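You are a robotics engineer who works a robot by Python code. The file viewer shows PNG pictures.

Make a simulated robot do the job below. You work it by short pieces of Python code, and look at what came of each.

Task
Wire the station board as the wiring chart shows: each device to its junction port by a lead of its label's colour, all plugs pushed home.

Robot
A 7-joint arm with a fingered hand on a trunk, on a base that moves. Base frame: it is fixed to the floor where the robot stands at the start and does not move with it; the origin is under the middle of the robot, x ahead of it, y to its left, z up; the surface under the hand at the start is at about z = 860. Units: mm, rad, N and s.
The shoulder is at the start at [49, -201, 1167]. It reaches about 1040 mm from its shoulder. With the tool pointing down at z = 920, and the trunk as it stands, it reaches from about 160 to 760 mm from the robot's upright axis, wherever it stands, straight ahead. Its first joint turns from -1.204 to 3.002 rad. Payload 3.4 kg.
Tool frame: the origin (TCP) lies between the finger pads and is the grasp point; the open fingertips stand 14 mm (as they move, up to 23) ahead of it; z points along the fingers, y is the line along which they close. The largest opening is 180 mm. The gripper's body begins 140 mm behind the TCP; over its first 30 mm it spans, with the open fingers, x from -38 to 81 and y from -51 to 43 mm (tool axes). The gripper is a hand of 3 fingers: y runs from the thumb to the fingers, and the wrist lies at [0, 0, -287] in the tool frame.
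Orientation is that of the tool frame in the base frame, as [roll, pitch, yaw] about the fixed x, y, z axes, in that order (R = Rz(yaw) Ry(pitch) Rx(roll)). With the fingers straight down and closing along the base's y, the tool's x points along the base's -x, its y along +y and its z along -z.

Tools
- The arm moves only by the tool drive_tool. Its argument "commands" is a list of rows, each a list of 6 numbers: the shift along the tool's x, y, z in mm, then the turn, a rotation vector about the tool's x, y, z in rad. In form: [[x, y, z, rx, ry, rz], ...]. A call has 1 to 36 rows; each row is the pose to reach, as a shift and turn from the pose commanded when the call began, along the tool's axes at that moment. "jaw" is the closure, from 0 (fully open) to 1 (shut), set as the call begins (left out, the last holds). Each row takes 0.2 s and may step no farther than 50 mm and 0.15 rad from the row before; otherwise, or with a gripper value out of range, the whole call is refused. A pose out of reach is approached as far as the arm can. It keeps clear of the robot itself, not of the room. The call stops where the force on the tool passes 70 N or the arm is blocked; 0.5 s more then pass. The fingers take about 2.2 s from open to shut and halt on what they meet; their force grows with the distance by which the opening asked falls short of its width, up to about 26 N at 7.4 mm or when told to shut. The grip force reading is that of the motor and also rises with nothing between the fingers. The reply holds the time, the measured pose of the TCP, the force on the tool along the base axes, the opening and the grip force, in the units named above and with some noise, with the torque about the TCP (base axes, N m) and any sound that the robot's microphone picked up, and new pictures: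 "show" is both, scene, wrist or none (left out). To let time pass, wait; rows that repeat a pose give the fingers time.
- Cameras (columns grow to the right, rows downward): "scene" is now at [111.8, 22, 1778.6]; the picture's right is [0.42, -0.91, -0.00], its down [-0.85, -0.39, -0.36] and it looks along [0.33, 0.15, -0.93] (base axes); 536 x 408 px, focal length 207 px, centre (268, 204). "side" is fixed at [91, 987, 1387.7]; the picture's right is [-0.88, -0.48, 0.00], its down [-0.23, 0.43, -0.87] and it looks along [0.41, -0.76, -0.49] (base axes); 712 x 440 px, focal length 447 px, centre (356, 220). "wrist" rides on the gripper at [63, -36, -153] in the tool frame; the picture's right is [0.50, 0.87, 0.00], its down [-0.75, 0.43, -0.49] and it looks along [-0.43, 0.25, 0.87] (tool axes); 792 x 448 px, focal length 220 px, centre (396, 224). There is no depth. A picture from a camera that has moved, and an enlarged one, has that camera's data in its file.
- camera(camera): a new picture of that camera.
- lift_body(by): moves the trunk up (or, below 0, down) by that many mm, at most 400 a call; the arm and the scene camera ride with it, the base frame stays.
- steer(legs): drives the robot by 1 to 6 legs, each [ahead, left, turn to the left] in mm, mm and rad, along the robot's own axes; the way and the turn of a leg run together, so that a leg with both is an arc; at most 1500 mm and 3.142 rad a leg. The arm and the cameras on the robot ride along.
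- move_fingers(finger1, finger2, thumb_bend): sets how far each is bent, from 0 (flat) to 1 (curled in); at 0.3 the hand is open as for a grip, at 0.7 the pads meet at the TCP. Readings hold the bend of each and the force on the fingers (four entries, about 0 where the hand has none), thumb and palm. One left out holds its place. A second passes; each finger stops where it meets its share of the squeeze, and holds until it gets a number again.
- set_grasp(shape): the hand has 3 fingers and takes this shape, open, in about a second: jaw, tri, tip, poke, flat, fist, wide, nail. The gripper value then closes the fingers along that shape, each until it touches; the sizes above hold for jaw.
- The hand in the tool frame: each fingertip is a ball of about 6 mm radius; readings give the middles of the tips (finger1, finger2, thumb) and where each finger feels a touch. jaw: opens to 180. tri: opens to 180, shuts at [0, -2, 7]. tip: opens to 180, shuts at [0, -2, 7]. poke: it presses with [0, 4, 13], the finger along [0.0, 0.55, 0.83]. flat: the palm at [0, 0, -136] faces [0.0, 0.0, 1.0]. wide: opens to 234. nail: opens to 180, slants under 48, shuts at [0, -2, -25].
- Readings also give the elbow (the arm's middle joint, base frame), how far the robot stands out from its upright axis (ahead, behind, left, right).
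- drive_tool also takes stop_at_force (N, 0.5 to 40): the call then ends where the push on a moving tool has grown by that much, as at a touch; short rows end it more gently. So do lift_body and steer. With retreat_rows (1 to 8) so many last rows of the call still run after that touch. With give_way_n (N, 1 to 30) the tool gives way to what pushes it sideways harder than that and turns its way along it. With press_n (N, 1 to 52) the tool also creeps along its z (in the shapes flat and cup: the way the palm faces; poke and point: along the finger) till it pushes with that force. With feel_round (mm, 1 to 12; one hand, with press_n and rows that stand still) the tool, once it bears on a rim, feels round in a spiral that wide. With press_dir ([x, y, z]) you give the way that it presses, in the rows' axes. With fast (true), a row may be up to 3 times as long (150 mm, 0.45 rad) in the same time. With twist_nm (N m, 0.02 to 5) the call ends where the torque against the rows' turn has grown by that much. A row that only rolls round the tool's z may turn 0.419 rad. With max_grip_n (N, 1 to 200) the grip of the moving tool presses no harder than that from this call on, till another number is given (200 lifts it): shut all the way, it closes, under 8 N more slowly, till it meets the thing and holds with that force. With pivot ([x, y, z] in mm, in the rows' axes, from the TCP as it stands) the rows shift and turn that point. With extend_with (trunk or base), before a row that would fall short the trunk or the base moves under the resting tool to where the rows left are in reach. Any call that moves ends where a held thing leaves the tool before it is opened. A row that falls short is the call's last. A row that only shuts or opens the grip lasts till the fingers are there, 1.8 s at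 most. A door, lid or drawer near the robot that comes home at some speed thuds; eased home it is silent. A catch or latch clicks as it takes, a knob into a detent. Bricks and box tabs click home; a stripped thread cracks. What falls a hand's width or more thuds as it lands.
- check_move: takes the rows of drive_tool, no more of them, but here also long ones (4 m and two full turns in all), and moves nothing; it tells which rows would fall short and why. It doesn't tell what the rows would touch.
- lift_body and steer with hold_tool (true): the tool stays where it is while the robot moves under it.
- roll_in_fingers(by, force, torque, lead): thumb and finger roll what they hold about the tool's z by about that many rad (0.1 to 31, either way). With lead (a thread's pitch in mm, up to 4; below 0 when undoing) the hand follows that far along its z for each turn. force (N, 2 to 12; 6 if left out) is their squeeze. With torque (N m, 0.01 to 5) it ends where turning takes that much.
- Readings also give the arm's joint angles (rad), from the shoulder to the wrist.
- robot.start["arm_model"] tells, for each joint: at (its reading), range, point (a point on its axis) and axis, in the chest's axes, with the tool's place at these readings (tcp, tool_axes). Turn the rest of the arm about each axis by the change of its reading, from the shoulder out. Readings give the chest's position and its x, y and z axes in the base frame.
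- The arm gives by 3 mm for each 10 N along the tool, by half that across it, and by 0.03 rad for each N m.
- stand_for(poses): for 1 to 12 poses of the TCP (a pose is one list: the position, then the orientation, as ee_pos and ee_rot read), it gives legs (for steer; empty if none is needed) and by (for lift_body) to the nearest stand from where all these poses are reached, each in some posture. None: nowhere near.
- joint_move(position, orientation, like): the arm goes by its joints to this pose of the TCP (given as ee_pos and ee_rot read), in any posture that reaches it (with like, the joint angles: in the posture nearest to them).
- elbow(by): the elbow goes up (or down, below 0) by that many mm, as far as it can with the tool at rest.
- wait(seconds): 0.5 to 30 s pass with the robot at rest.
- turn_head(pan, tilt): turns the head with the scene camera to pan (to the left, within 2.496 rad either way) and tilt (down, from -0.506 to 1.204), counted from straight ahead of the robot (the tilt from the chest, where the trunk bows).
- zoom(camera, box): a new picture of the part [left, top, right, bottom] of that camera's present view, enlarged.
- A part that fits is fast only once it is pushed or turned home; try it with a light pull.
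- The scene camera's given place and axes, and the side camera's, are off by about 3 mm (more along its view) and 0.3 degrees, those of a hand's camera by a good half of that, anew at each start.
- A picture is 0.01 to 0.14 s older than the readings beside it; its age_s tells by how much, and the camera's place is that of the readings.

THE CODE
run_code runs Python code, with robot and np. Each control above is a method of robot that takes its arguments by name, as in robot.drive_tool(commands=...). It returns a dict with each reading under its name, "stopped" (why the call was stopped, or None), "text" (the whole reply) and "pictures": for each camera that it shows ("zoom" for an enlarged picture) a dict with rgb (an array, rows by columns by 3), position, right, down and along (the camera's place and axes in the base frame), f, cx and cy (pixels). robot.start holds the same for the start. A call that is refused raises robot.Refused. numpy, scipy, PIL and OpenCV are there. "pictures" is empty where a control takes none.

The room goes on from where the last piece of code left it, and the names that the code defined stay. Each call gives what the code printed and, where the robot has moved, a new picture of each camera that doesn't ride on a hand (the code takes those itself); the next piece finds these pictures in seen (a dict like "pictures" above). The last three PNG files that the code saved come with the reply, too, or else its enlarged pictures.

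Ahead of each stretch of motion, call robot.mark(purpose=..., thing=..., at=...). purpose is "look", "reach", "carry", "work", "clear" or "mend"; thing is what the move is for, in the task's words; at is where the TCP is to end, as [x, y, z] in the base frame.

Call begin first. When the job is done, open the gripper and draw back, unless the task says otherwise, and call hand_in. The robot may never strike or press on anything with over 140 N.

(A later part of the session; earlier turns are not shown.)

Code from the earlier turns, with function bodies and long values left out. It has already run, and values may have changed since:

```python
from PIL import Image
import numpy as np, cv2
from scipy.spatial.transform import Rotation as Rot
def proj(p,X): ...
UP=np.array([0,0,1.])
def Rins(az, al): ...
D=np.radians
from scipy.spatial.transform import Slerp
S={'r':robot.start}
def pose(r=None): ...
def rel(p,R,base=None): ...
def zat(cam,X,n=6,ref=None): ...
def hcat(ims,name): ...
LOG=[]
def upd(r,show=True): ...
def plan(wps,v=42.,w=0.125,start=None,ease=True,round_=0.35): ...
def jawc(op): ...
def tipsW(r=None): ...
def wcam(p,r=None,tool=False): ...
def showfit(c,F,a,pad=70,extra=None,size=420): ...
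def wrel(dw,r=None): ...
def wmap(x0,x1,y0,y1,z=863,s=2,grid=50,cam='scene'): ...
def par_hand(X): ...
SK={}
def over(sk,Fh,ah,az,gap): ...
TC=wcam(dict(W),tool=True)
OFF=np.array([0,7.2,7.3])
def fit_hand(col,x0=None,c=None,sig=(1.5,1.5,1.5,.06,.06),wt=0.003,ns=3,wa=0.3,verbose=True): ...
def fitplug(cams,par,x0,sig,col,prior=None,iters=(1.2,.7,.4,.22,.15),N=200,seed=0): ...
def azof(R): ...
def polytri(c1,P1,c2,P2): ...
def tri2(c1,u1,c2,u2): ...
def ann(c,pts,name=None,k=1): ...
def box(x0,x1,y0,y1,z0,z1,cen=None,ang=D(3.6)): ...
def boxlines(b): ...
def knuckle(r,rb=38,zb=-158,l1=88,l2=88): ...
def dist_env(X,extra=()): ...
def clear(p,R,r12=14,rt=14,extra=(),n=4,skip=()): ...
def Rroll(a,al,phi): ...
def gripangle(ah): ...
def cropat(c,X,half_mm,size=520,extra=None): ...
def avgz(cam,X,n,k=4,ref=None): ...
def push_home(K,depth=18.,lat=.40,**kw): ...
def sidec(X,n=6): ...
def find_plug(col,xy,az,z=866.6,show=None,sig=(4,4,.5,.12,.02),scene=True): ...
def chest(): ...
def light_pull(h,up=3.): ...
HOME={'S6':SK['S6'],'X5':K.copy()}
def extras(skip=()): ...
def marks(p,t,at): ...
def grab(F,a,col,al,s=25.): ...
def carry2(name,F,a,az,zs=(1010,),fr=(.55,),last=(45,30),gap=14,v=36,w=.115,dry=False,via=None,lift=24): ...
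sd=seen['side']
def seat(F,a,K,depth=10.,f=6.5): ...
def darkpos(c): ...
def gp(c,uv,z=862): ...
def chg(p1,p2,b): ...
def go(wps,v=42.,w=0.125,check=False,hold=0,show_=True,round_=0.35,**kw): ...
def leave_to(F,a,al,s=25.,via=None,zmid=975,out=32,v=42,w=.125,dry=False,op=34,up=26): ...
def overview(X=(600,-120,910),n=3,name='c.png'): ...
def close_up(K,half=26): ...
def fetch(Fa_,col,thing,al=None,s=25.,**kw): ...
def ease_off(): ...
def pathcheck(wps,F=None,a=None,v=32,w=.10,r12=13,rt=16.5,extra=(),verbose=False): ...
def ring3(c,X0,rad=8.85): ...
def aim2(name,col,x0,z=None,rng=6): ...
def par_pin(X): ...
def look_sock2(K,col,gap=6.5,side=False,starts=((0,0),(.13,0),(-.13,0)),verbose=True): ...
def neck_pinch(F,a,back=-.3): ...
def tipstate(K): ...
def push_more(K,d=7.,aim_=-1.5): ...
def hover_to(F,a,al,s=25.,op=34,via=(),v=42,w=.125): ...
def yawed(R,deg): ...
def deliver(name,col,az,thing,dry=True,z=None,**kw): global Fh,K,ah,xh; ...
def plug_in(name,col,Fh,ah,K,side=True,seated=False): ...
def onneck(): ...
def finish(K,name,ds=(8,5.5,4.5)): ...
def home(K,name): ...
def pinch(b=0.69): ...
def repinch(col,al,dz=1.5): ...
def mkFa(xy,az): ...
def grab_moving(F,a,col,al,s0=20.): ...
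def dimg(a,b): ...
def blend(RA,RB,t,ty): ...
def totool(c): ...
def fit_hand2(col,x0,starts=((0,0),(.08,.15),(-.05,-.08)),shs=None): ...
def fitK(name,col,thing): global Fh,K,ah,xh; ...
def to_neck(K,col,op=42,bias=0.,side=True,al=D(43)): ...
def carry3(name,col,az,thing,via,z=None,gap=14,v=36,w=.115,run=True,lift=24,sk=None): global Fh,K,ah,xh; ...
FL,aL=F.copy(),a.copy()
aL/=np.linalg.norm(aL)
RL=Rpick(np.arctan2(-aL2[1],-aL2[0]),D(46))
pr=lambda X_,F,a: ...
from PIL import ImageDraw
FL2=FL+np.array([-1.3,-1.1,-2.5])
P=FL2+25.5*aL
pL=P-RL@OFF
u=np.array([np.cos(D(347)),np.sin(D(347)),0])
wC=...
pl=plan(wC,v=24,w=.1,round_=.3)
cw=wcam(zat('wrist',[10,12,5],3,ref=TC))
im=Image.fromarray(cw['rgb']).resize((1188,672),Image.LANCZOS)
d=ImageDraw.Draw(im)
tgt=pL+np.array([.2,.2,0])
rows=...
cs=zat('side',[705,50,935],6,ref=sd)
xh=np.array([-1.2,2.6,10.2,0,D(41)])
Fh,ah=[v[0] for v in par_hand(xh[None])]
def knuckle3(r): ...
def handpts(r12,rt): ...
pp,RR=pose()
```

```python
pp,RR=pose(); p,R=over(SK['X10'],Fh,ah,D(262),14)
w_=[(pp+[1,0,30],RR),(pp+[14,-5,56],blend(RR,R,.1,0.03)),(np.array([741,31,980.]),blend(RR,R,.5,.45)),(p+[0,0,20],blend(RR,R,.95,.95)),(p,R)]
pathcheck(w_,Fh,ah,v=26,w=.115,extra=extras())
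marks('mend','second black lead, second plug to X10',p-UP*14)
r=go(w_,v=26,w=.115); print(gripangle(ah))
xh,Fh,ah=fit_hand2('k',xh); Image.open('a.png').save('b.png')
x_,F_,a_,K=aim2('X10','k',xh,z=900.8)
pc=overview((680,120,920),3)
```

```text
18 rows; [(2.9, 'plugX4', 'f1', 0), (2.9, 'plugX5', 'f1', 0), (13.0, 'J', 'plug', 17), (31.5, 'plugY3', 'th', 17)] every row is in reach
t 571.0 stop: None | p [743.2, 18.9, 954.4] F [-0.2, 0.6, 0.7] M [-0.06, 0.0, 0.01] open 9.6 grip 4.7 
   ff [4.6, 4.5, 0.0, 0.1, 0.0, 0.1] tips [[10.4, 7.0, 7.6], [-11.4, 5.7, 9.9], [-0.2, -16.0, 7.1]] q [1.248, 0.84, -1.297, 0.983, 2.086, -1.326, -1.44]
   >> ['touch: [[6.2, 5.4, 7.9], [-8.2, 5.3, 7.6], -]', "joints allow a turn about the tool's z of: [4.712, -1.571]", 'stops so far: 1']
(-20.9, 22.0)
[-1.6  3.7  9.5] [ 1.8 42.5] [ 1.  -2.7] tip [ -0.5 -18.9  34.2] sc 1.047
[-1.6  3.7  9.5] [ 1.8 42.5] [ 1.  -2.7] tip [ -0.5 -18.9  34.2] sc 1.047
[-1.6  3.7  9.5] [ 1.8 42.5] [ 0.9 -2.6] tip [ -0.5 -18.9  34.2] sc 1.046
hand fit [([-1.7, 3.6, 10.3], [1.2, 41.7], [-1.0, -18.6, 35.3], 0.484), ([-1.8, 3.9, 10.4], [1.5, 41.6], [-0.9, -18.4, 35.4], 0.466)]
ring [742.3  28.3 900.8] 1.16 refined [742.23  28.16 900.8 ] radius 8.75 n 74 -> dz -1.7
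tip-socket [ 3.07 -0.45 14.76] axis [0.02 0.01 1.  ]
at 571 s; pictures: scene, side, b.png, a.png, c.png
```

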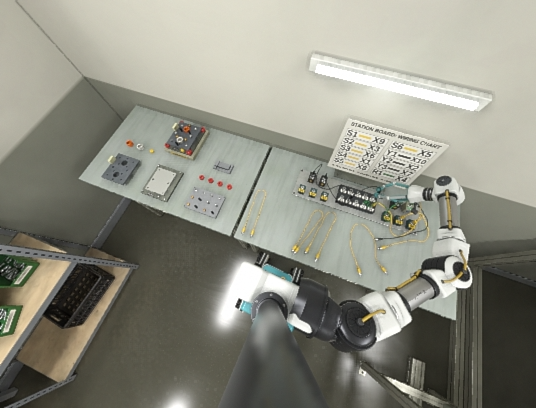

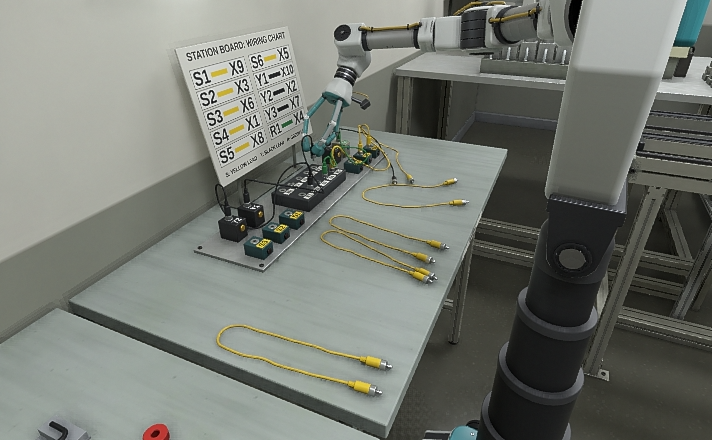

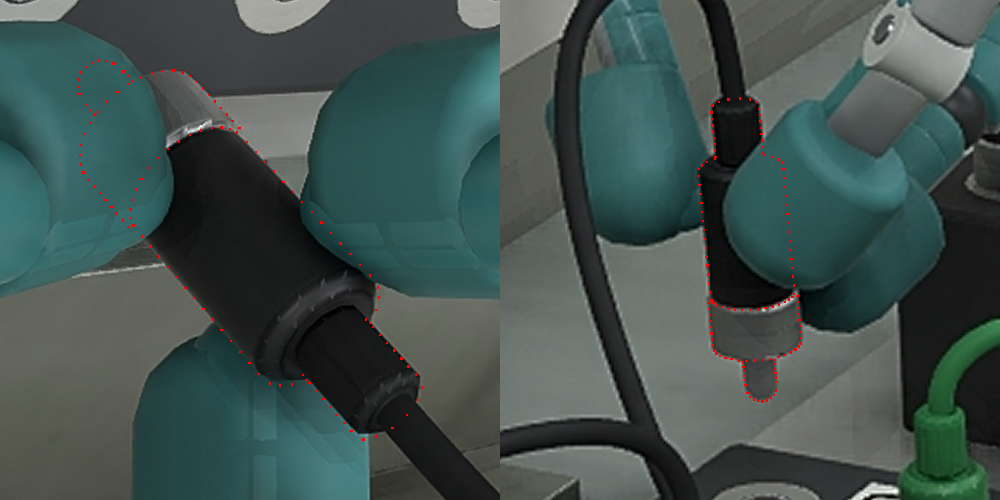

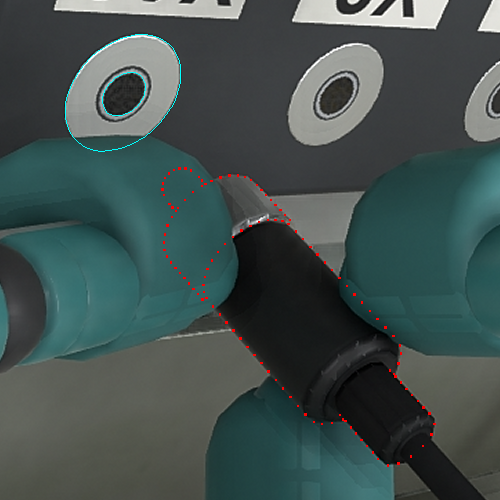

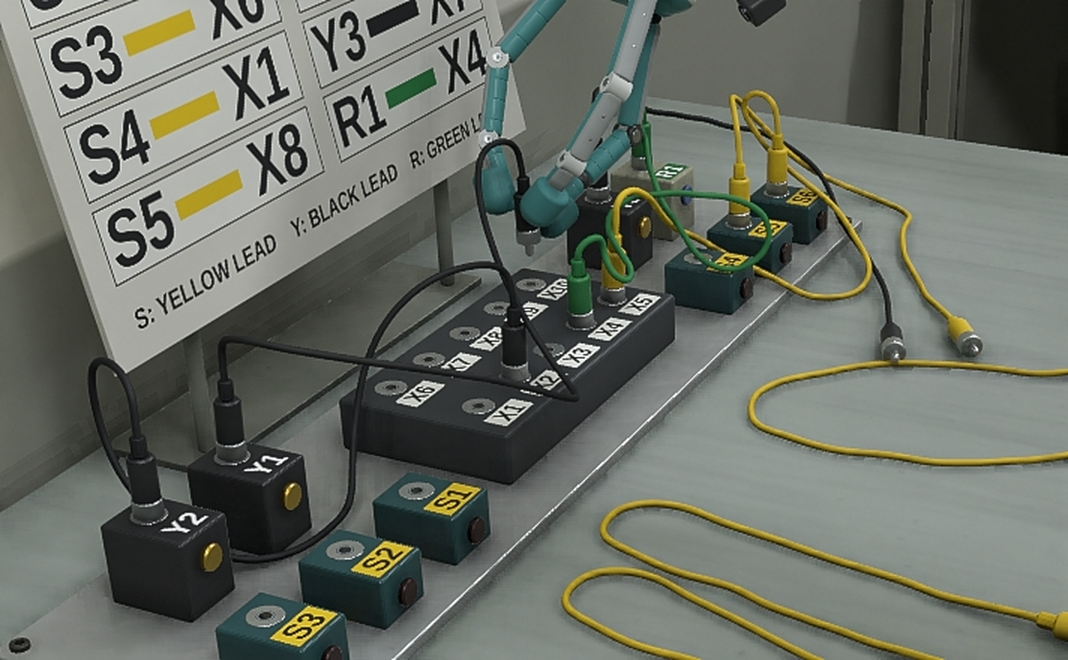

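```python
for L in LOG[-60:]:
    if 'bend' in L and max(L['finger forces'][:2])<.3: print(L['opening'],L['bend'],np.array(L['fingertips'])[:,:2].round(1).tolist())
K=np.array([743.0,29.2,899.2]); SHS=np.array([.8,-2.8])
r=seat(Fh,ah,K,depth=9.5,f=8); ga=gripangle(ah)
F,a,im0=look_sock2(K,'k',gap=6,side=True,starts=((0,0),)); print('grip',ga); hcat(im0+close_up(K,20),'a.png'); pc=overview((680,120,920),3)
```

```text
34.3 [0.62, 0.62, 0.62] [[20.5, 11.6], [-21.0, 11.9], [0.2, -23.6]]
20.6 [0.65, 0.66, 0.65] [[13.8, 8.6], [-13.5, 9.2], [-0.3, -16.0]]
34.9 [0.62, 0.63, 0.62] [[20.7, 11.3], [-19.7, 12.4], [0.4, -23.8]]
42.9 [0.61, 0.6, 0.61] [[24.2, 13.9], [-24.3, 14.1], [0.2, -26.7]]
42.7 [0.61, 0.61, 0.61] [[24.2, 13.9], [-24.3, 14.1], [0.2, -26.7]]
33.8 [0.62, 0.63, 0.62] [[20.4, 11.4], [-20.6, 12.2], [0.0, -22.8]]
43.6 [0.6, 0.6, 0.6] [[23.3, 13.7], [-23.9, 13.5], [0.3, -28.5]]
43.0 [0.6, 0.6, 0.6] [[23.3, 13.7], [-23.9, 13.5], [0.3, -28.5]]
35.1 [0.63, 0.62, 0.62] [[20.8, 11.4], [-20.3, 12.5], [-0.4, -23.2]]
42.1 [0.61, 0.61, 0.6] [[24.7, 13.8], [-23.6, 13.8], [0.6, -27.5]]
41.9 [0.61, 0.61, 0.61] [[24.7, 13.8], [-23.6, 13.8], [0.6, -27.5]]
34.0 [0.62, 0.62, 0.62] [[20.4, 11.0], [-21.3, 11.7], [0.0, -22.7]]
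41.8 [0.61, 0.61, 0.6] [[22.5, 14.6], [-22.3, 14.0], [-0.3, -27.2]]
41.8 [0.61, 0.61, 0.6] [[22.5, 14.6], [-22.3, 14.0], [-0.3, -27.2]]
26.5 [0.65, 0.64, 0.64] [[16.1, 7.9], [-16.9, 9.5], [-0.1, -19.7]]
20.2 [0.66, 0.66, 0.66] [[12.9, 7.9], [-14.2, 7.5], [-0.1, -17.6]]
t 573.7 stop: None | p [739.7, 17.1, 928.3] F [-1.2, -0.3, 2.2] M [-0.02, 0.02, 0.02] open 9.7 grip 3.1 
   ff [2.4, 0.0, 0.0, 0.0, 2.9, 0.0] tips [[5.6, 7.6, 8.1], [-5.2, 7.7, 9.3], [-0.2, -16.0, 7.1]] q [1.187, 0.843, -1.269, 0.976, 2.096, -1.279, -1.504]
   >> ['touch: [[0.5, 5.9, 6.9], -, [0.1, -10.9, 10.8]]', "joints allow a turn about the tool's z of: [4.712, -1.396]", 'stops so far: 1']
tip-socket (rigid) [-0.38 -3.21 -8.9 ]
  off [ 0.6 -0.4] gap 7.3 tilt [ -4.5 -21.2] neck-K [ -2.7 -16.1  42.4] sc 0.908
grip None
at 574 s; pictures: scene, side, a.png, c.png
```

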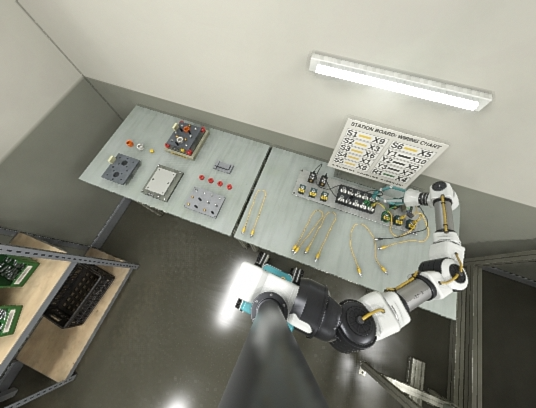

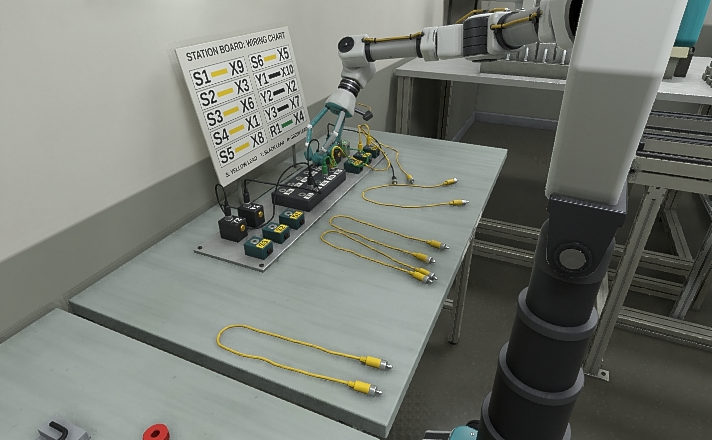

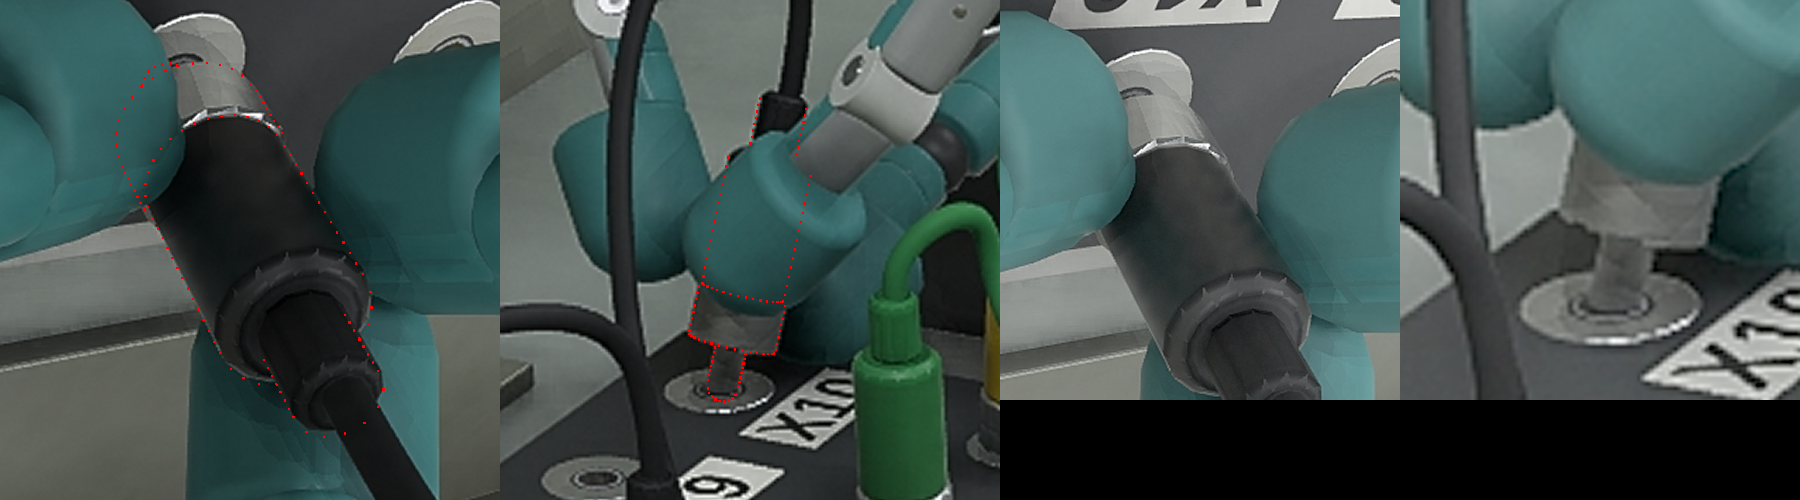

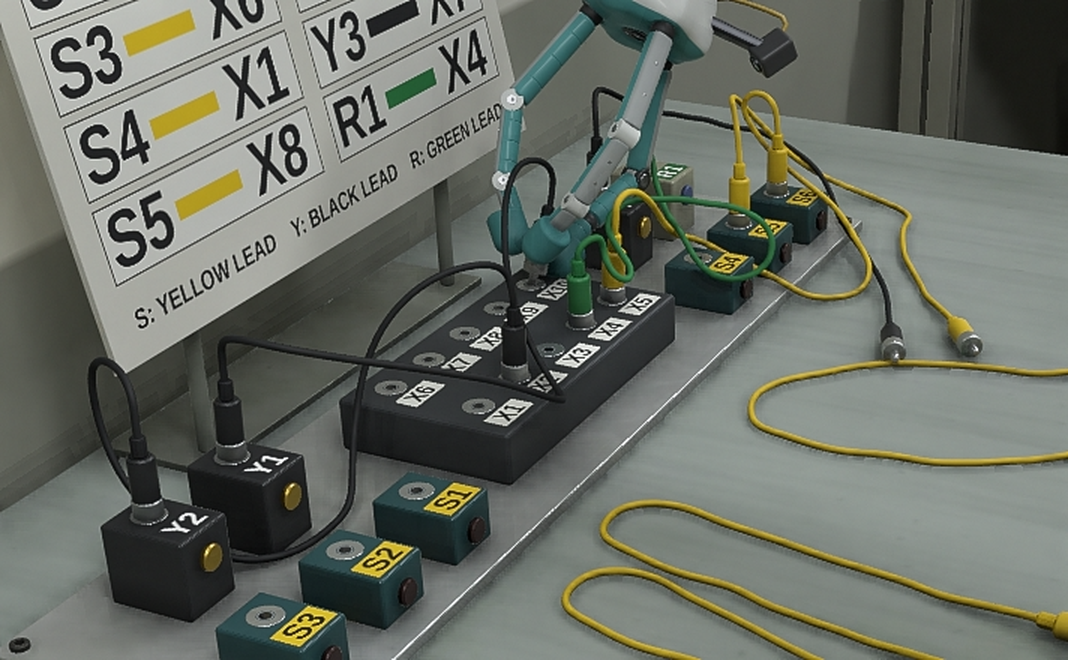

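```python
r=upd(robot.wait(seconds=0.5)); print(r['bend'])
def look_tilt(K,col,x0,wside=True):
    pp,RR=pose(); S['K']=K; cw=wcam(avgz('wrist',RR.T@(K+UP*20-pp),5,k=2,ref=TC)); cs=zat('side',K+UP*20,6,ref=sd); cs['shift']=5
    pr=lambda X,F,a: .004*(X[:,:2]**2).sum(1)+.006*((X[:,5:]-SHS)**2).sum(1)
    out=sorted([fitplug([cw,cs],par_pin,[0,0,x0[0]+dg,x0[1],x0[2]+dt,*SHS],[.8,.8,1.2,.05,.05,.6,.6],col,prior=pr,N=220,seed=i,iters=(1.,.6,.35,.2,.14,.12)) for i,(dg,dt) in enumerate(((0,0),(1.5,.06),(-1.5,-.06)))],key=lambda o:-o[3])
    for o in out: print('  off',o[0][:2].round(1),'gap %.1f tilt'%o[0][2],np.degrees(np.arctan(o[0][3:5])).round(1),o[0][5:].round(1),'sc %.3f'%o[3])
    x,F,a,sc=out[0]; hcat([showfit(cw,F,a,size=500),showfit(cs,F+x[5]*cs['right']+x[6]*cs['down'],a,size=500)],'a.png'); return F,a
F,a=look_tilt(K,'k',(8,-.08,-.37)); pp,RR=pose(); print('tool',RR.T@(F-pp),RR.T@a)
```

```text
t 574.2 stop: None | p [739.6, 17.1, 928.5] F [-0.6, -1.4, 2.0] M [-0.05, 0.01, 0.01] open 9.4 grip 2.7 
   ff [2.4, 0.0, 0.1, 0.0, 3.2, 0.0] tips [[5.6, 7.6, 8.1], [-5.2, 7.7, 9.3], [-0.6, -16.0, 7.4]] q [1.187, 0.843, -1.269, 0.977, 2.096, -1.279, -1.504]
   >> ['mean force: [-0.51, -1.56, 2.47]', 'touch: [[1.9, 5.5, 7.6], -, [0.4, -12.8, 10.0]]', 'stops so far: 1']
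[0.69, 0.69, 0.66]
  off [ 0.4 -0.2] gap 7.6 tilt [ -5.8 -20.7] [ 1.1 -2.2] sc 0.922
  off [ 0.6 -0.2] gap 7.4 tilt [ -5.9 -20.7] [ 1.2 -2.4] sc 0.916
  off [ 0.7 -0.1] gap 7.4 tilt [ -6.  -20.7] [ 1.3 -2.4] sc 0.914
tool [-1.16 -8.   22.86] [ 0.02  0.36 -0.93]
at 574 s; pictures: scene, side, a.png
```

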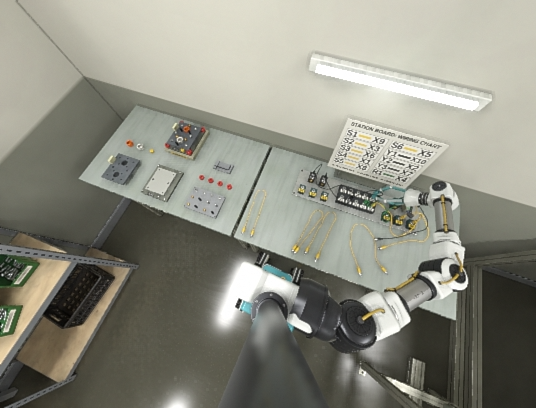

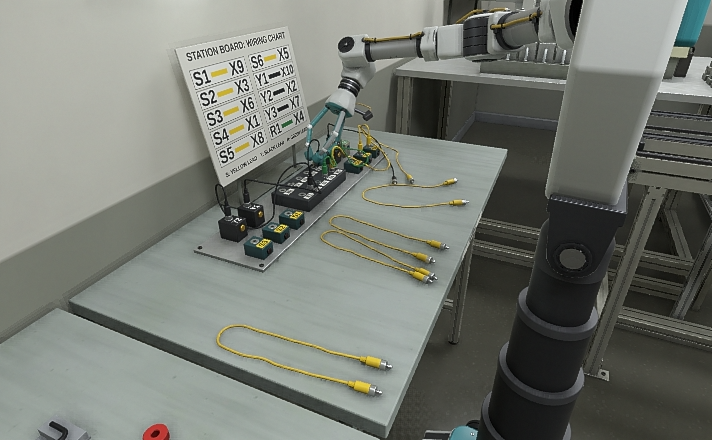

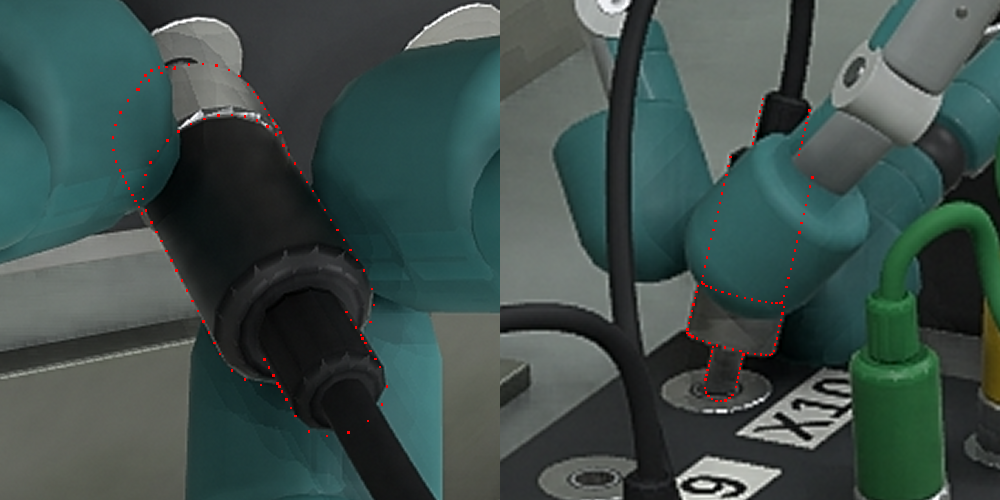

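```python
Fh=RR.T@(F-pp); ah=RR.T@a; K=K+np.array([.5,-.2,0]); az=azof(RR)
p1,R1=over(K,Fh,ah,az,-4.3); R2=Rins(az,D(2)); Pv=K+UP*(5.2+13); pv1=R1.T@(Pv-p1); pv2=np.array([-.2,-2.4,pv1[2]]); print(pv1)
tip=Fh-9.5*ah; t0=pp+RR@tip; t1=p1+R1@tip
s1=Slerp([0,1],Rot.from_matrix([RR,R1])); s2=Slerp([0,1],Rot.from_matrix([R1,R2])); pl=[]
for k in(.1,.28,.46,.64,.82,1.): Q=s1([k]).as_matrix()[0]; pl.append((t0+(t1-t0)*k-Q@tip,Q))
for k in(.2,.4,.6,.8,.94,1.): Q=s2([k]).as_matrix()[0]; pl.append((Pv-Q@(pv1+(pv2-pv1)*k),Q))
rows=[[float(x) for x in rel(*q)] for q in pl]; t=robot.check_move(commands=rows)['text']; print(t,clear(*pl[-1],10,16,extra=extras(),n=4))
if t.startswith('every'):
    marks('mend','black plug: stand it upright in X10',pl[-1][0])
    r=upd(robot.drive_tool(commands=rows,stop_at_force=10,max_grip_n=20)); print(r['bend'])
    F,a=look_tilt(K,'k',(6,0,0)); pp,RR=pose(); print('tool',RR.T@(F-pp),RR.T@a,'axis at tips',RR.T@(F+16*a-pp))
```

```text
[-0.94 -3.26 10.76]
every row is in reach
fingertips at the last pose, as now bent (base frame): [[740.0, 41.0, 920.0], [750.0, 40.0, 919.0], [741.0, 17.0, 919.0]] [(14.9, 'J', 'thtip'), (25.7, 'chart', 'f2'), (27.2, 'plugX4', 'f1'), (27.8, 'plugX5', 'f1')]
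t 575.1 stop: stopped in row 3: the held thing left the tool; the commanded pose is now the measured one | p [739.9, 17.6, 928.8] F [-0.4, -0.6, -0.6] M [0.02, -0.04, -0.01] open 10.8 grip 0.7 
   ff [0.1, 0.1, 0.1, 0.0, 2.0, 0.0] tips [[3.2, 8.8, 7.9], [-5.6, 8.5, 8.3], [-0.6, -16.0, 7.4]] q [1.192, 0.848, -1.278, 1.009, 2.066, -1.269, -1.471]
   >> ['touch: [-, -, [0.2, -11.9, 10.1]]', "joints allow a turn about the tool's z of: [4.712, -1.571]", 'stops so far: 1', 'stopped in row 3: the held thing left the tool; the commanded pose is now the measured one']
[0.69, 0.68, 0.66]
  off [ 0.6 -0.3] gap 7.0 tilt [ -2.1 -17.4] [ 1.3 -2.6] sc 0.926
  off [ 0.7 -0.3] gap 7.0 tilt [ -2.1 -17.4] [ 1.3 -2.6] sc 0.926
  off [ 0.2 -0.8] gap 7.3 tilt [ -1.7 -17.1] [ 0.8 -2.1] sc 0.919
tool [-2.1  -7.9  23.53] [-0.03  0.4  -0.92] axis at tips [-2.63 -1.55  8.85]
at 575 s; pictures: scene, side, a.png
```

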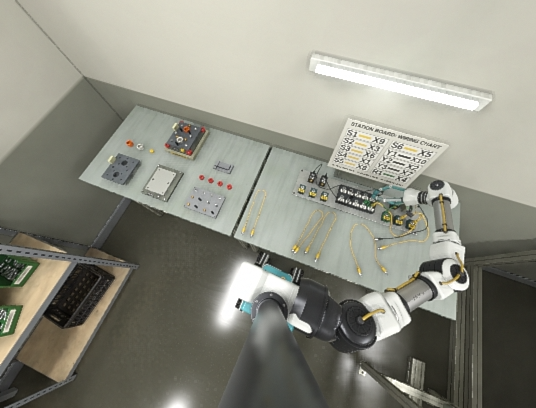

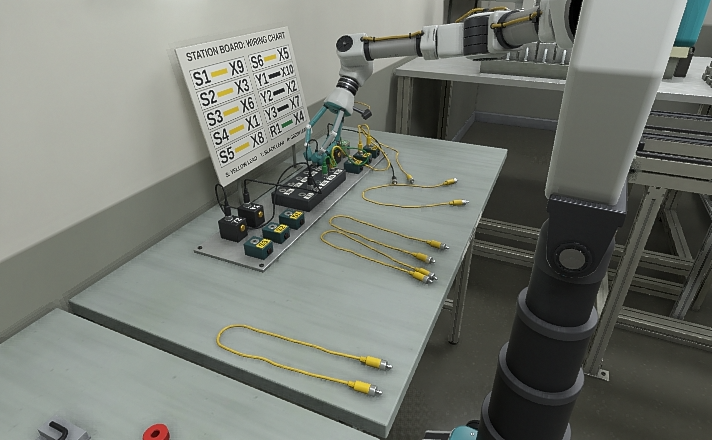

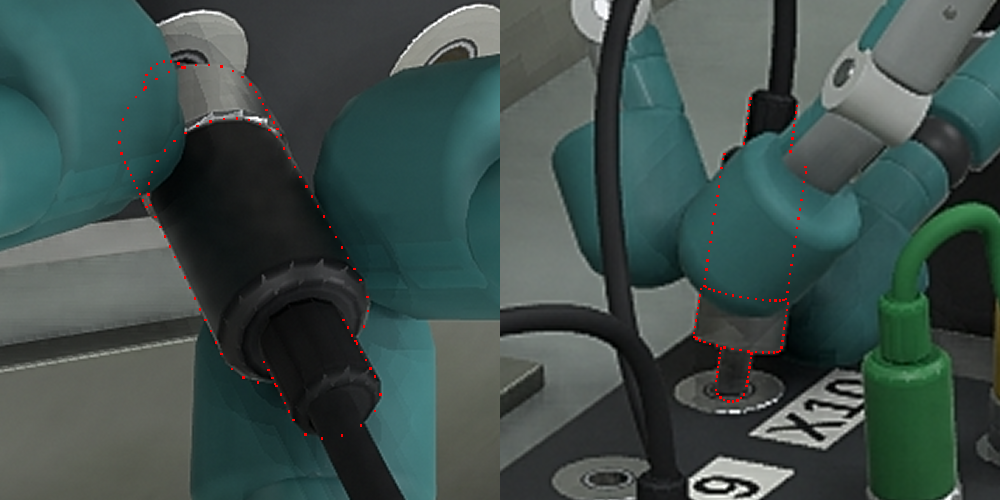

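```python
def upright(F,a,al2=2.,depth=4.3,ypl=-2.0,xpl=-.8):
    pp,RR=pose(); Fh=RR.T@(F-pp); ah=RR.T@a; az=azof(RR)
    p1,R1=over(K,Fh,ah,az,-depth); R2=Rins(az,D(al2)); Pv=K+UP*(9.5-depth+13); pv1=R1.T@(Pv-p1); pv2=np.array([xpl,ypl,pv1[2]]); print(pv1)
    tip=Fh-9.5*ah; t0=pp+RR@tip; t1=p1+R1@tip
    s1=Slerp([0,1],Rot.from_matrix([RR,R1])); s2=Slerp([0,1],Rot.from_matrix([R1,R2])); pl=[]
    for k in(.14,.35,.57,.79,1.): Q=s1([k]).as_matrix()[0]; pl.append((t0+(t1-t0)*k-Q@tip,Q))
    for k in(.18,.36,.54,.72,.87,.96,1.): Q=s2([k]).as_matrix()[0]; pl.append((Pv-Q@(pv1+(pv2-pv1)*k),Q))
    return pl
pl=upright(F,a)
r=upd(robot.drive_tool(commands=[[float(x) for x in rel(*q)] for q in pl],stop_at_force=10)); print(r['bend'])
pp,RR=pose(); print('alpha',np.degrees(np.arccos(-RR[2,2])))
F,a=look_tilt(K,'k',(6,0,0)); print('tool',RR.T@(F-pp),RR.T@a,'axis at tips',RR.T@(F+16*a-pp))
```

```text
[-2.53 -2.74 11.6 ]
t 578.0 stop: None | p [742.7, 32.7, 929.2] F [0.1, 0.7, 0.1] M [0.02, 0.01, 0.0] open 9.4 grip 0.7 
   ff [0.0, 0.1, 0.0, 0.0, 0.6, 0.1] tips [[3.1, 9.4, 7.2], [-6.1, 8.6, 9.1], [-0.6, -16.0, 7.4]] q [1.403, 0.728, -1.607, 1.319, 1.506, -1.367, -0.841]
   >> ['touch: [-, -, [-0.4, -10.7, 8.1]]', "joints allow a turn about the tool's z of: [3.84, -2.094]", 'stops so far: 1']
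[0.7, 0.68, 0.66]
alpha 2.097387002802349
  off [ 0.1 -0.1] gap 7.3 tilt [3.4 3. ] [ 0.6 -2.7] sc 0.901
  off [ 0.2 -0. ] gap 7.1 tilt [3.4 3.1] [ 0.8 -2.9] sc 0.900
  off [ 0.5 -0.4] gap 7.1 tilt [2.8 3.7] [ 0.6 -3. ] sc 0.859
tool [-1.79 -4.02 22.6 ] [-0.05  0.1  -0.99] axis at tips [-2.6  -2.48  6.69]
at 578 s; pictures: scene, side, a.png
```

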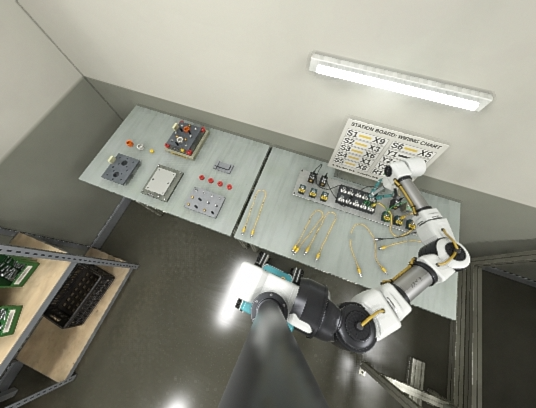

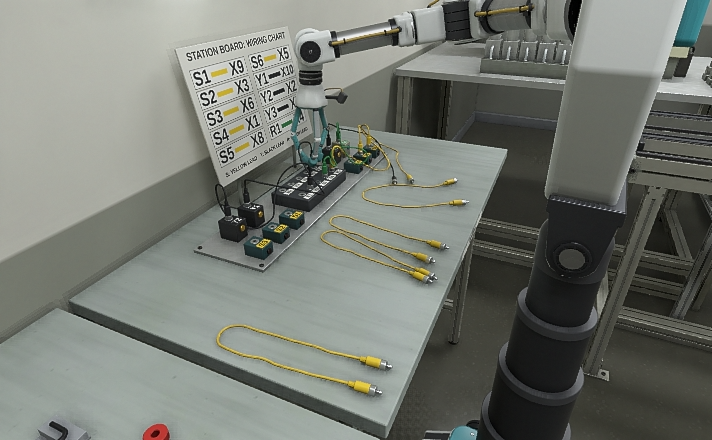

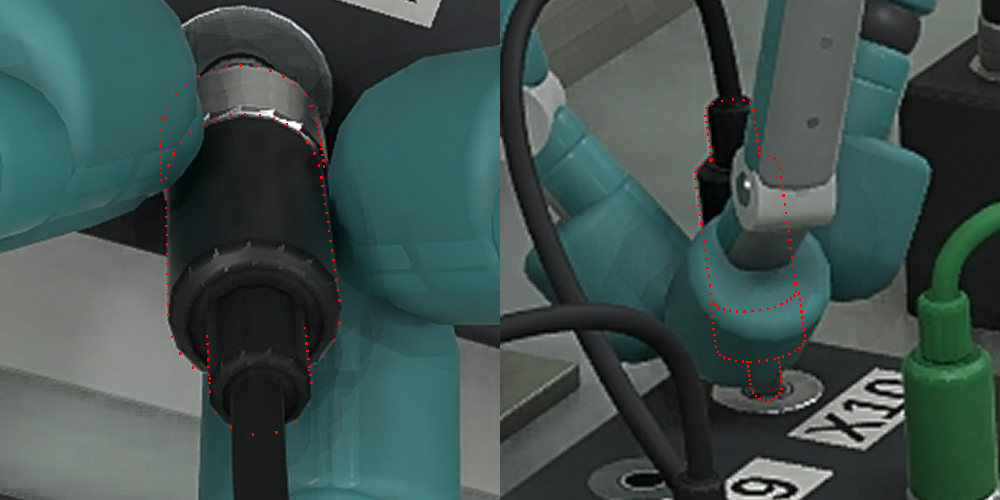

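```python
pp,RR=pose(); R0=Rins(azof(RR),0.); tg=np.array([K[0],K[1],pp[2]+1.5])
marks('work','push plug home in X10',tg-UP*9)
r=upd(robot.drive_tool(commands=[[float(x) for x in rel(pp+(tg-pp)*k,Slerp([0,1],Rot.from_matrix([RR,R0]))([k]).as_matrix()[0])] for k in(.3,.7,1)],jaw=jawc(13.5),max_grip_n=22)); print(r['bend'])
F,a=look_tilt(K,'k',(7,0,0)); pp,RR=pose(); print('axis at tips',RR.T@(F+16*a-pp))
if (F-K)[2]<8.8 and np.hypot(*a[:2])<.2:
    r=upd(robot.drive_tool(commands=[wrel([0,0,0])],jaw=1.0,max_grip_n=22)); print(r['bend'])
    F,a=look_tilt(K,'k',(7,0,0)); pp,RR=pose(); print('axis at tips',RR.T@(F+16*a-pp))
```

```text
t 579.1 stop: None | p [742.4, 28.5, 930.4] F [0.9, -0.2, 0.8] M [0.0, -0.01, 0.01] open 14.7 grip 0.1 
   ff [0.1, 0.1, 0.1, 0.0, 0.0, 0.0] tips [[11.8, 6.6, 7.2], [-11.7, 7.5, 6.9], [-0.1, -12.6, 6.8]] q [1.41, 0.719, -1.62, 1.323, 1.484, -1.384, -0.824]
   >> ["joints allow a turn about the tool's z of: [3.84, -2.094]", 'stops so far: 1']
[0.67, 0.67, 0.67]
  off [-0.6  0.1] gap 7.5 tilt [2.3 2.5] [ 0.3 -3. ] sc 0.962
  off [-0.5  0.2] gap 7.3 tilt [2.2 2.4] [ 0.4 -2.9] sc 0.962
  off [-0.7  0.2] gap 7.3 tilt [2.3 2.1] [ 0.2 -3.1] sc 0.959
axis at tips [-1.18  1.74  7.77]
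t 580.0 stop: None | p [742.3, 28.5, 930.2] F [-0.5, -0.5, 0.0] M [0.01, -0.02, 0.0] open 11.0 grip 22.0 
   ff [19.8, 19.9, 0.0, 0.1, 20.6, 0.0] tips [[9.4, 4.2, 7.5], [-8.9, 6.0, 6.5], [0.8, -7.7, 6.0]] q [1.41, 0.719, -1.62, 1.323, 1.484, -1.384, -0.824]
   >> ['mean force: [0.13, -0.3, 0.17]', 'touch: [[5.9, 3.8, 6.9], [-7.4, 4.5, 6.4], [-0.9, -4.0, 6.1]]', "joints allow a turn about the tool's z of: [3.84, -2.094]", 'stops so far: 1']
[0.68, 0.68, 0.68]
  off [-0.4  0.1] gap 8.0 tilt [1.5 5. ] [-0.  -3.1] sc 0.892
  off [-0.3  0.1] gap 7.9 tilt [1.5 5.1] [ 0.  -3.2] sc 0.891
  off [-0.4  0.3] gap 8.2 tilt [2.2 5.3] [ 0.4 -2.9] sc 0.882
axis at tips [-1.09  2.91  7.09]
at 580 s; pictures: scene, side, a.png
```

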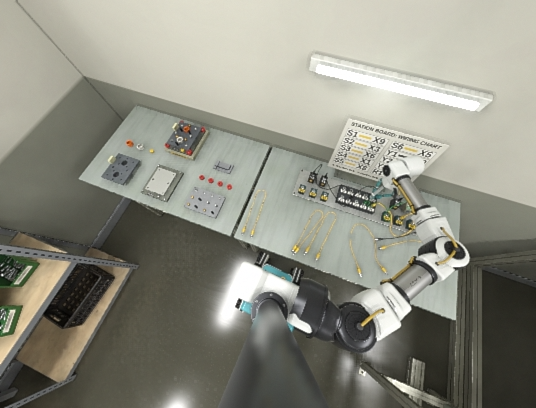

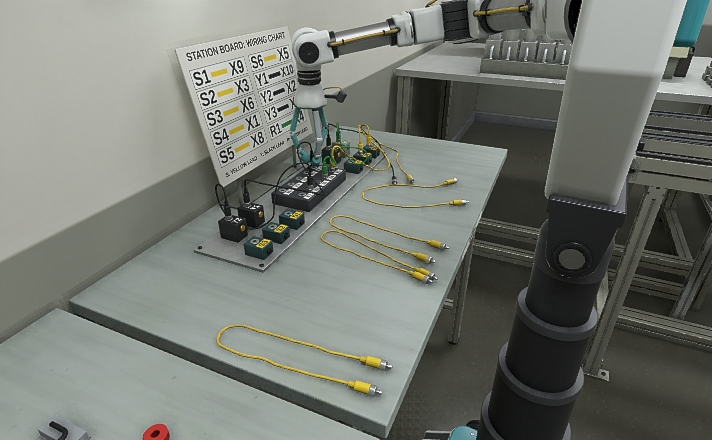

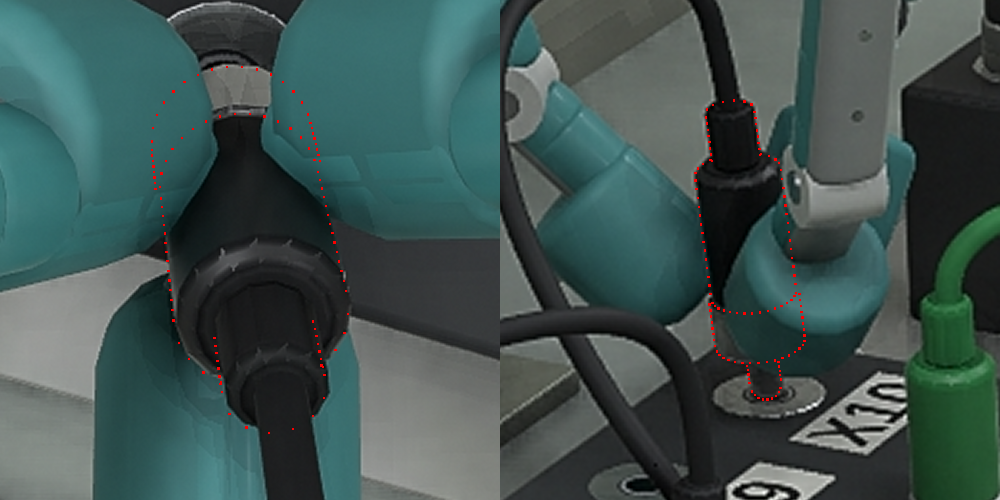

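```python
e=np.array([-.4,-1.8,0])
r=upd(robot.drive_tool(commands=[wrel(e*k-UP*d) for k,d in((.5,1),(1,3),(1,5.5),(1,8),(1,10.5),(1,12.5),(1,14))],stop_at_force=22))
print('snap' in r['text'])
F,a=look_tilt(K,'k',(1.5,0,0)); hcat(close_up(K),'b.png')
```

```text
t 581.7 stop: None | p [742.4, 28.3, 923.5] F [-2.2, 0.9, 13.5] M [0.06, 0.08, -0.02] open 12.3 grip 21.8 
   ff [23.9, 21.2, 0.0, 0.0, 21.6, 0.1] tips [[8.7, 4.3, 5.6], [-9.1, 6.4, 6.0], [-0.1, -8.3, 4.9]] q [1.41, 0.712, -1.641, 1.302, 1.494, -1.36, -0.838]
   >> ['touch: [[7.1, 4.0, 6.0], [-6.6, 5.1, 6.3], [-0.3, -4.5, 4.9]]', "joints allow a turn about the tool's z of: [3.84, -2.094]", 'stops so far: 1']
False
  off [-0.9  0.6] gap 3.4 tilt [3.3 4.4] [-0.3 -3.8] sc 0.874
  off [-1.1  0.6] gap 3.6 tilt [3.4 4.2] [-0.3 -3.6] sc 0.873
  off [-1.   0.4] gap 3.7 tilt [3.3 4.6] [-0.4 -3.6] sc 0.873
at 582 s; pictures: scene, side, a.png, b.png
```

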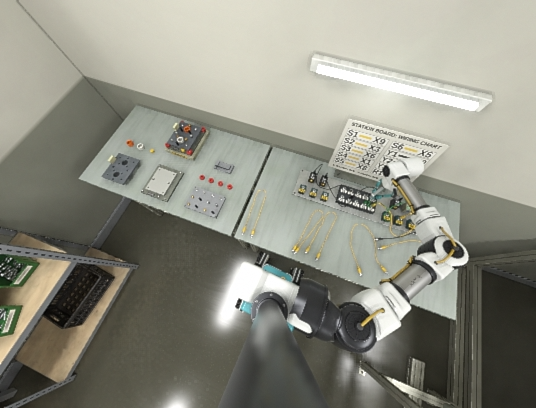

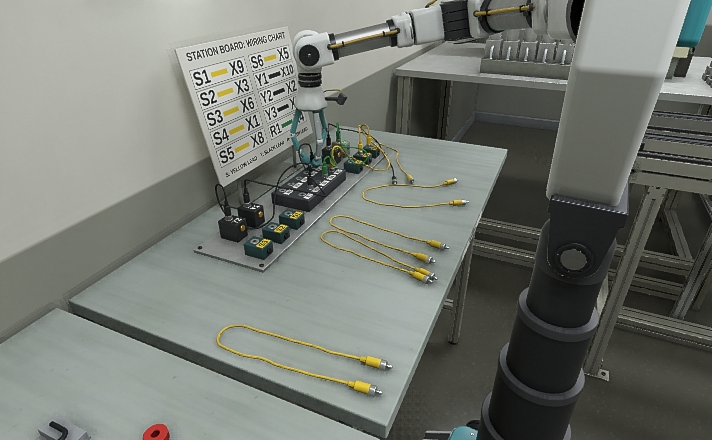

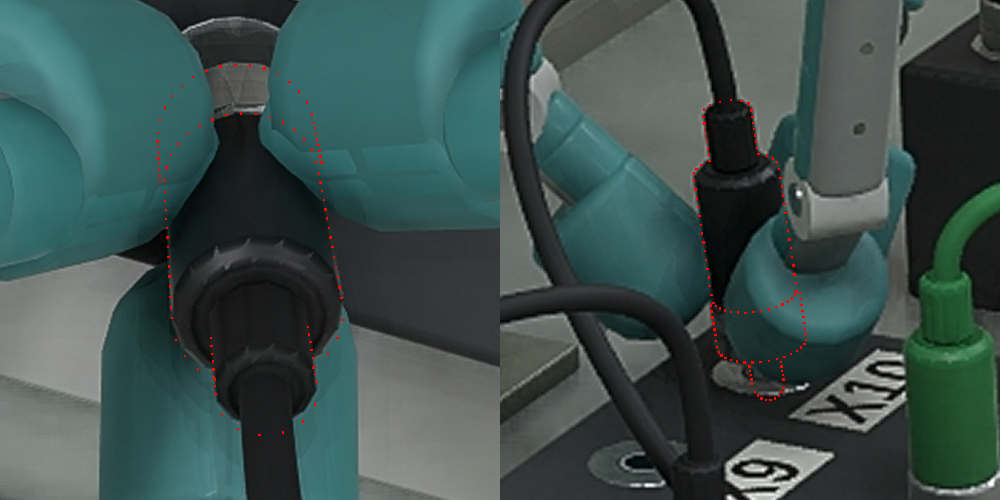

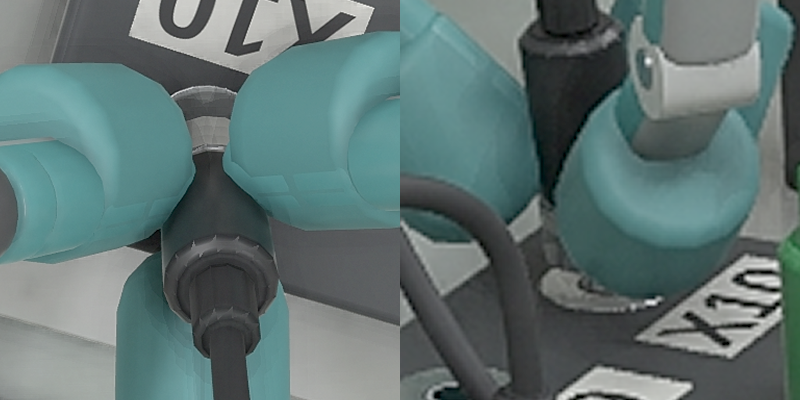

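```python
e=np.array([-1.4,-1.2,0])
r=upd(robot.drive_tool(commands=[wrel(e*k-UP*d) for k,d in((.6,1),(1,2.7),(1,4.6),(1,6.5))],stop_at_force=12))
sn='snap' in r['text']; print(sn)
if sn: HOME['X10']=K.copy()
F,a=look_tilt(K,'k',(1.,0,0)); hcat(close_up(K),'b.png')
```

```text
t 582.8 stop: None | p [741.8, 26.1, 920.2] F [-1.8, 0.0, 17.0] M [0.09, 0.01, 0.01] open 12.2 grip 22.4 
   ff [23.9, 23.0, 0.1, 0.0, 21.0, 0.0] tips [[8.7, 4.3, 5.6], [-9.1, 6.4, 6.0], [-0.1, -8.3, 4.9]] q [1.401, 0.716, -1.641, 1.302, 1.489, -1.349, -0.838]
   >> ['touch: [[6.5, 3.6, 5.9], [-7.3, 5.0, 6.1], [0.0, -5.4, 5.4]]', "joints allow a turn about the tool's z of: [3.84, -2.094]", 'heard: snap', 'stops so far: 1']
True
  off [-0.1 -0.2] gap -0.2 tilt [3.6 1.8] [ 1.  -2.5] sc 0.792
  off [ 0.1 -0.1] gap -0.4 tilt [3.2 1.5] [ 0.8 -2.6] sc 0.791
  off [-0.9  0. ] gap -0.4 tilt [5.3 0.7] [ 0.8 -2.9] sc 0.777
at 583 s; pictures: scene, side, a.png, b.png
```

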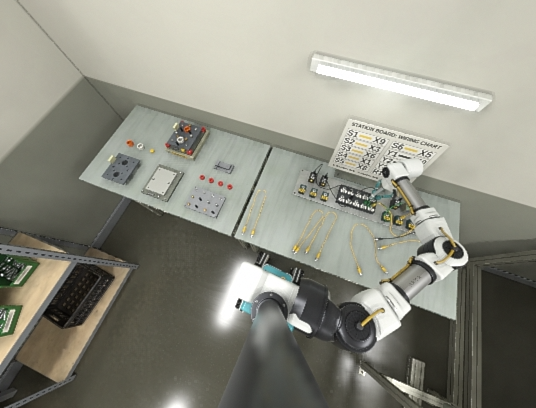

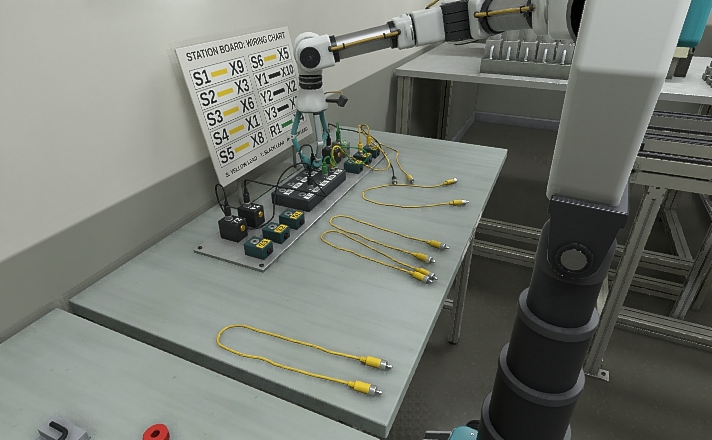

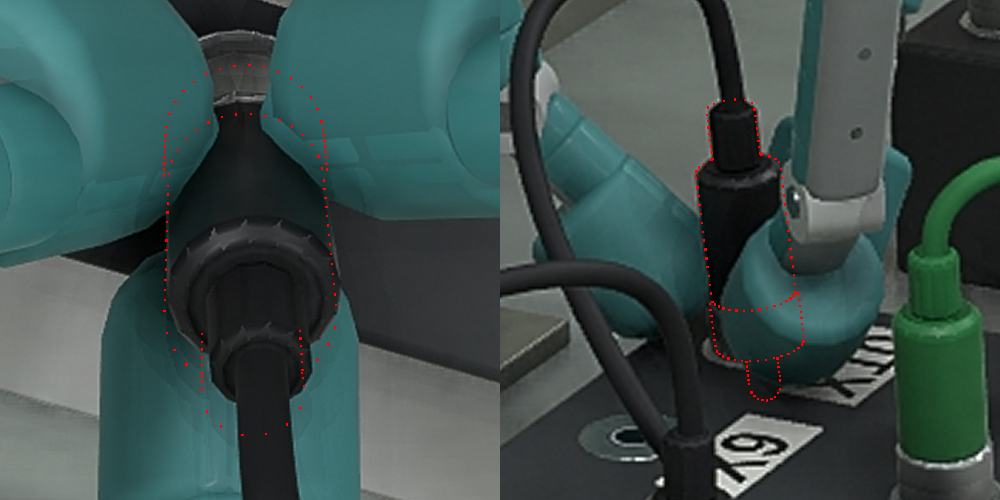

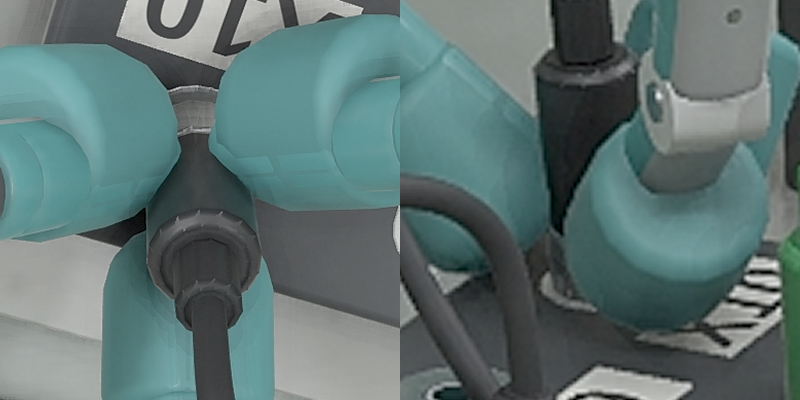

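```python
marks('work','light pull on the plug in X10',pose()[0]+UP*4)
r=upd(robot.drive_tool(commands=[wrel([.3,0,d]) for d in(3,6.5,9,10.5)]))
cs=zat('side',[600,-130,890],4,ref=sd); Image.fromarray(cs['rgb']).resize((1424,880),Image.LANCZOS).save('a.png')
m=wmap(330,830,-330,120,s=2); m.save('b.png'); hcat(close_up(K),'c.png')
```

```text
t 583.9 stop: None | p [741.9, 26.7, 919.6] F [0.9, 1.6, 2.2] M [0.06, -0.04, -0.01] open 12.1 grip 21.4 
   ff [22.6, 23.4, 0.0, 0.1, 18.9, 0.1] tips [[9.6, 6.6, 5.6], [-9.1, 6.4, 6.0], [-0.1, -8.3, 4.9]] q [1.403, 0.719, -1.639, 1.312, 1.489, -1.358, -0.833]
   >> ['touch: [[5.7, 4.4, 6.2], [-7.5, 4.9, 6.0], [-0.2, -5.0, 5.2]]', "joints allow a turn about the tool's z of: [3.84, -2.094]", 'stops so far: 1']
at 584 s; pictures: scene, side, a.png, b.png, c.png
```

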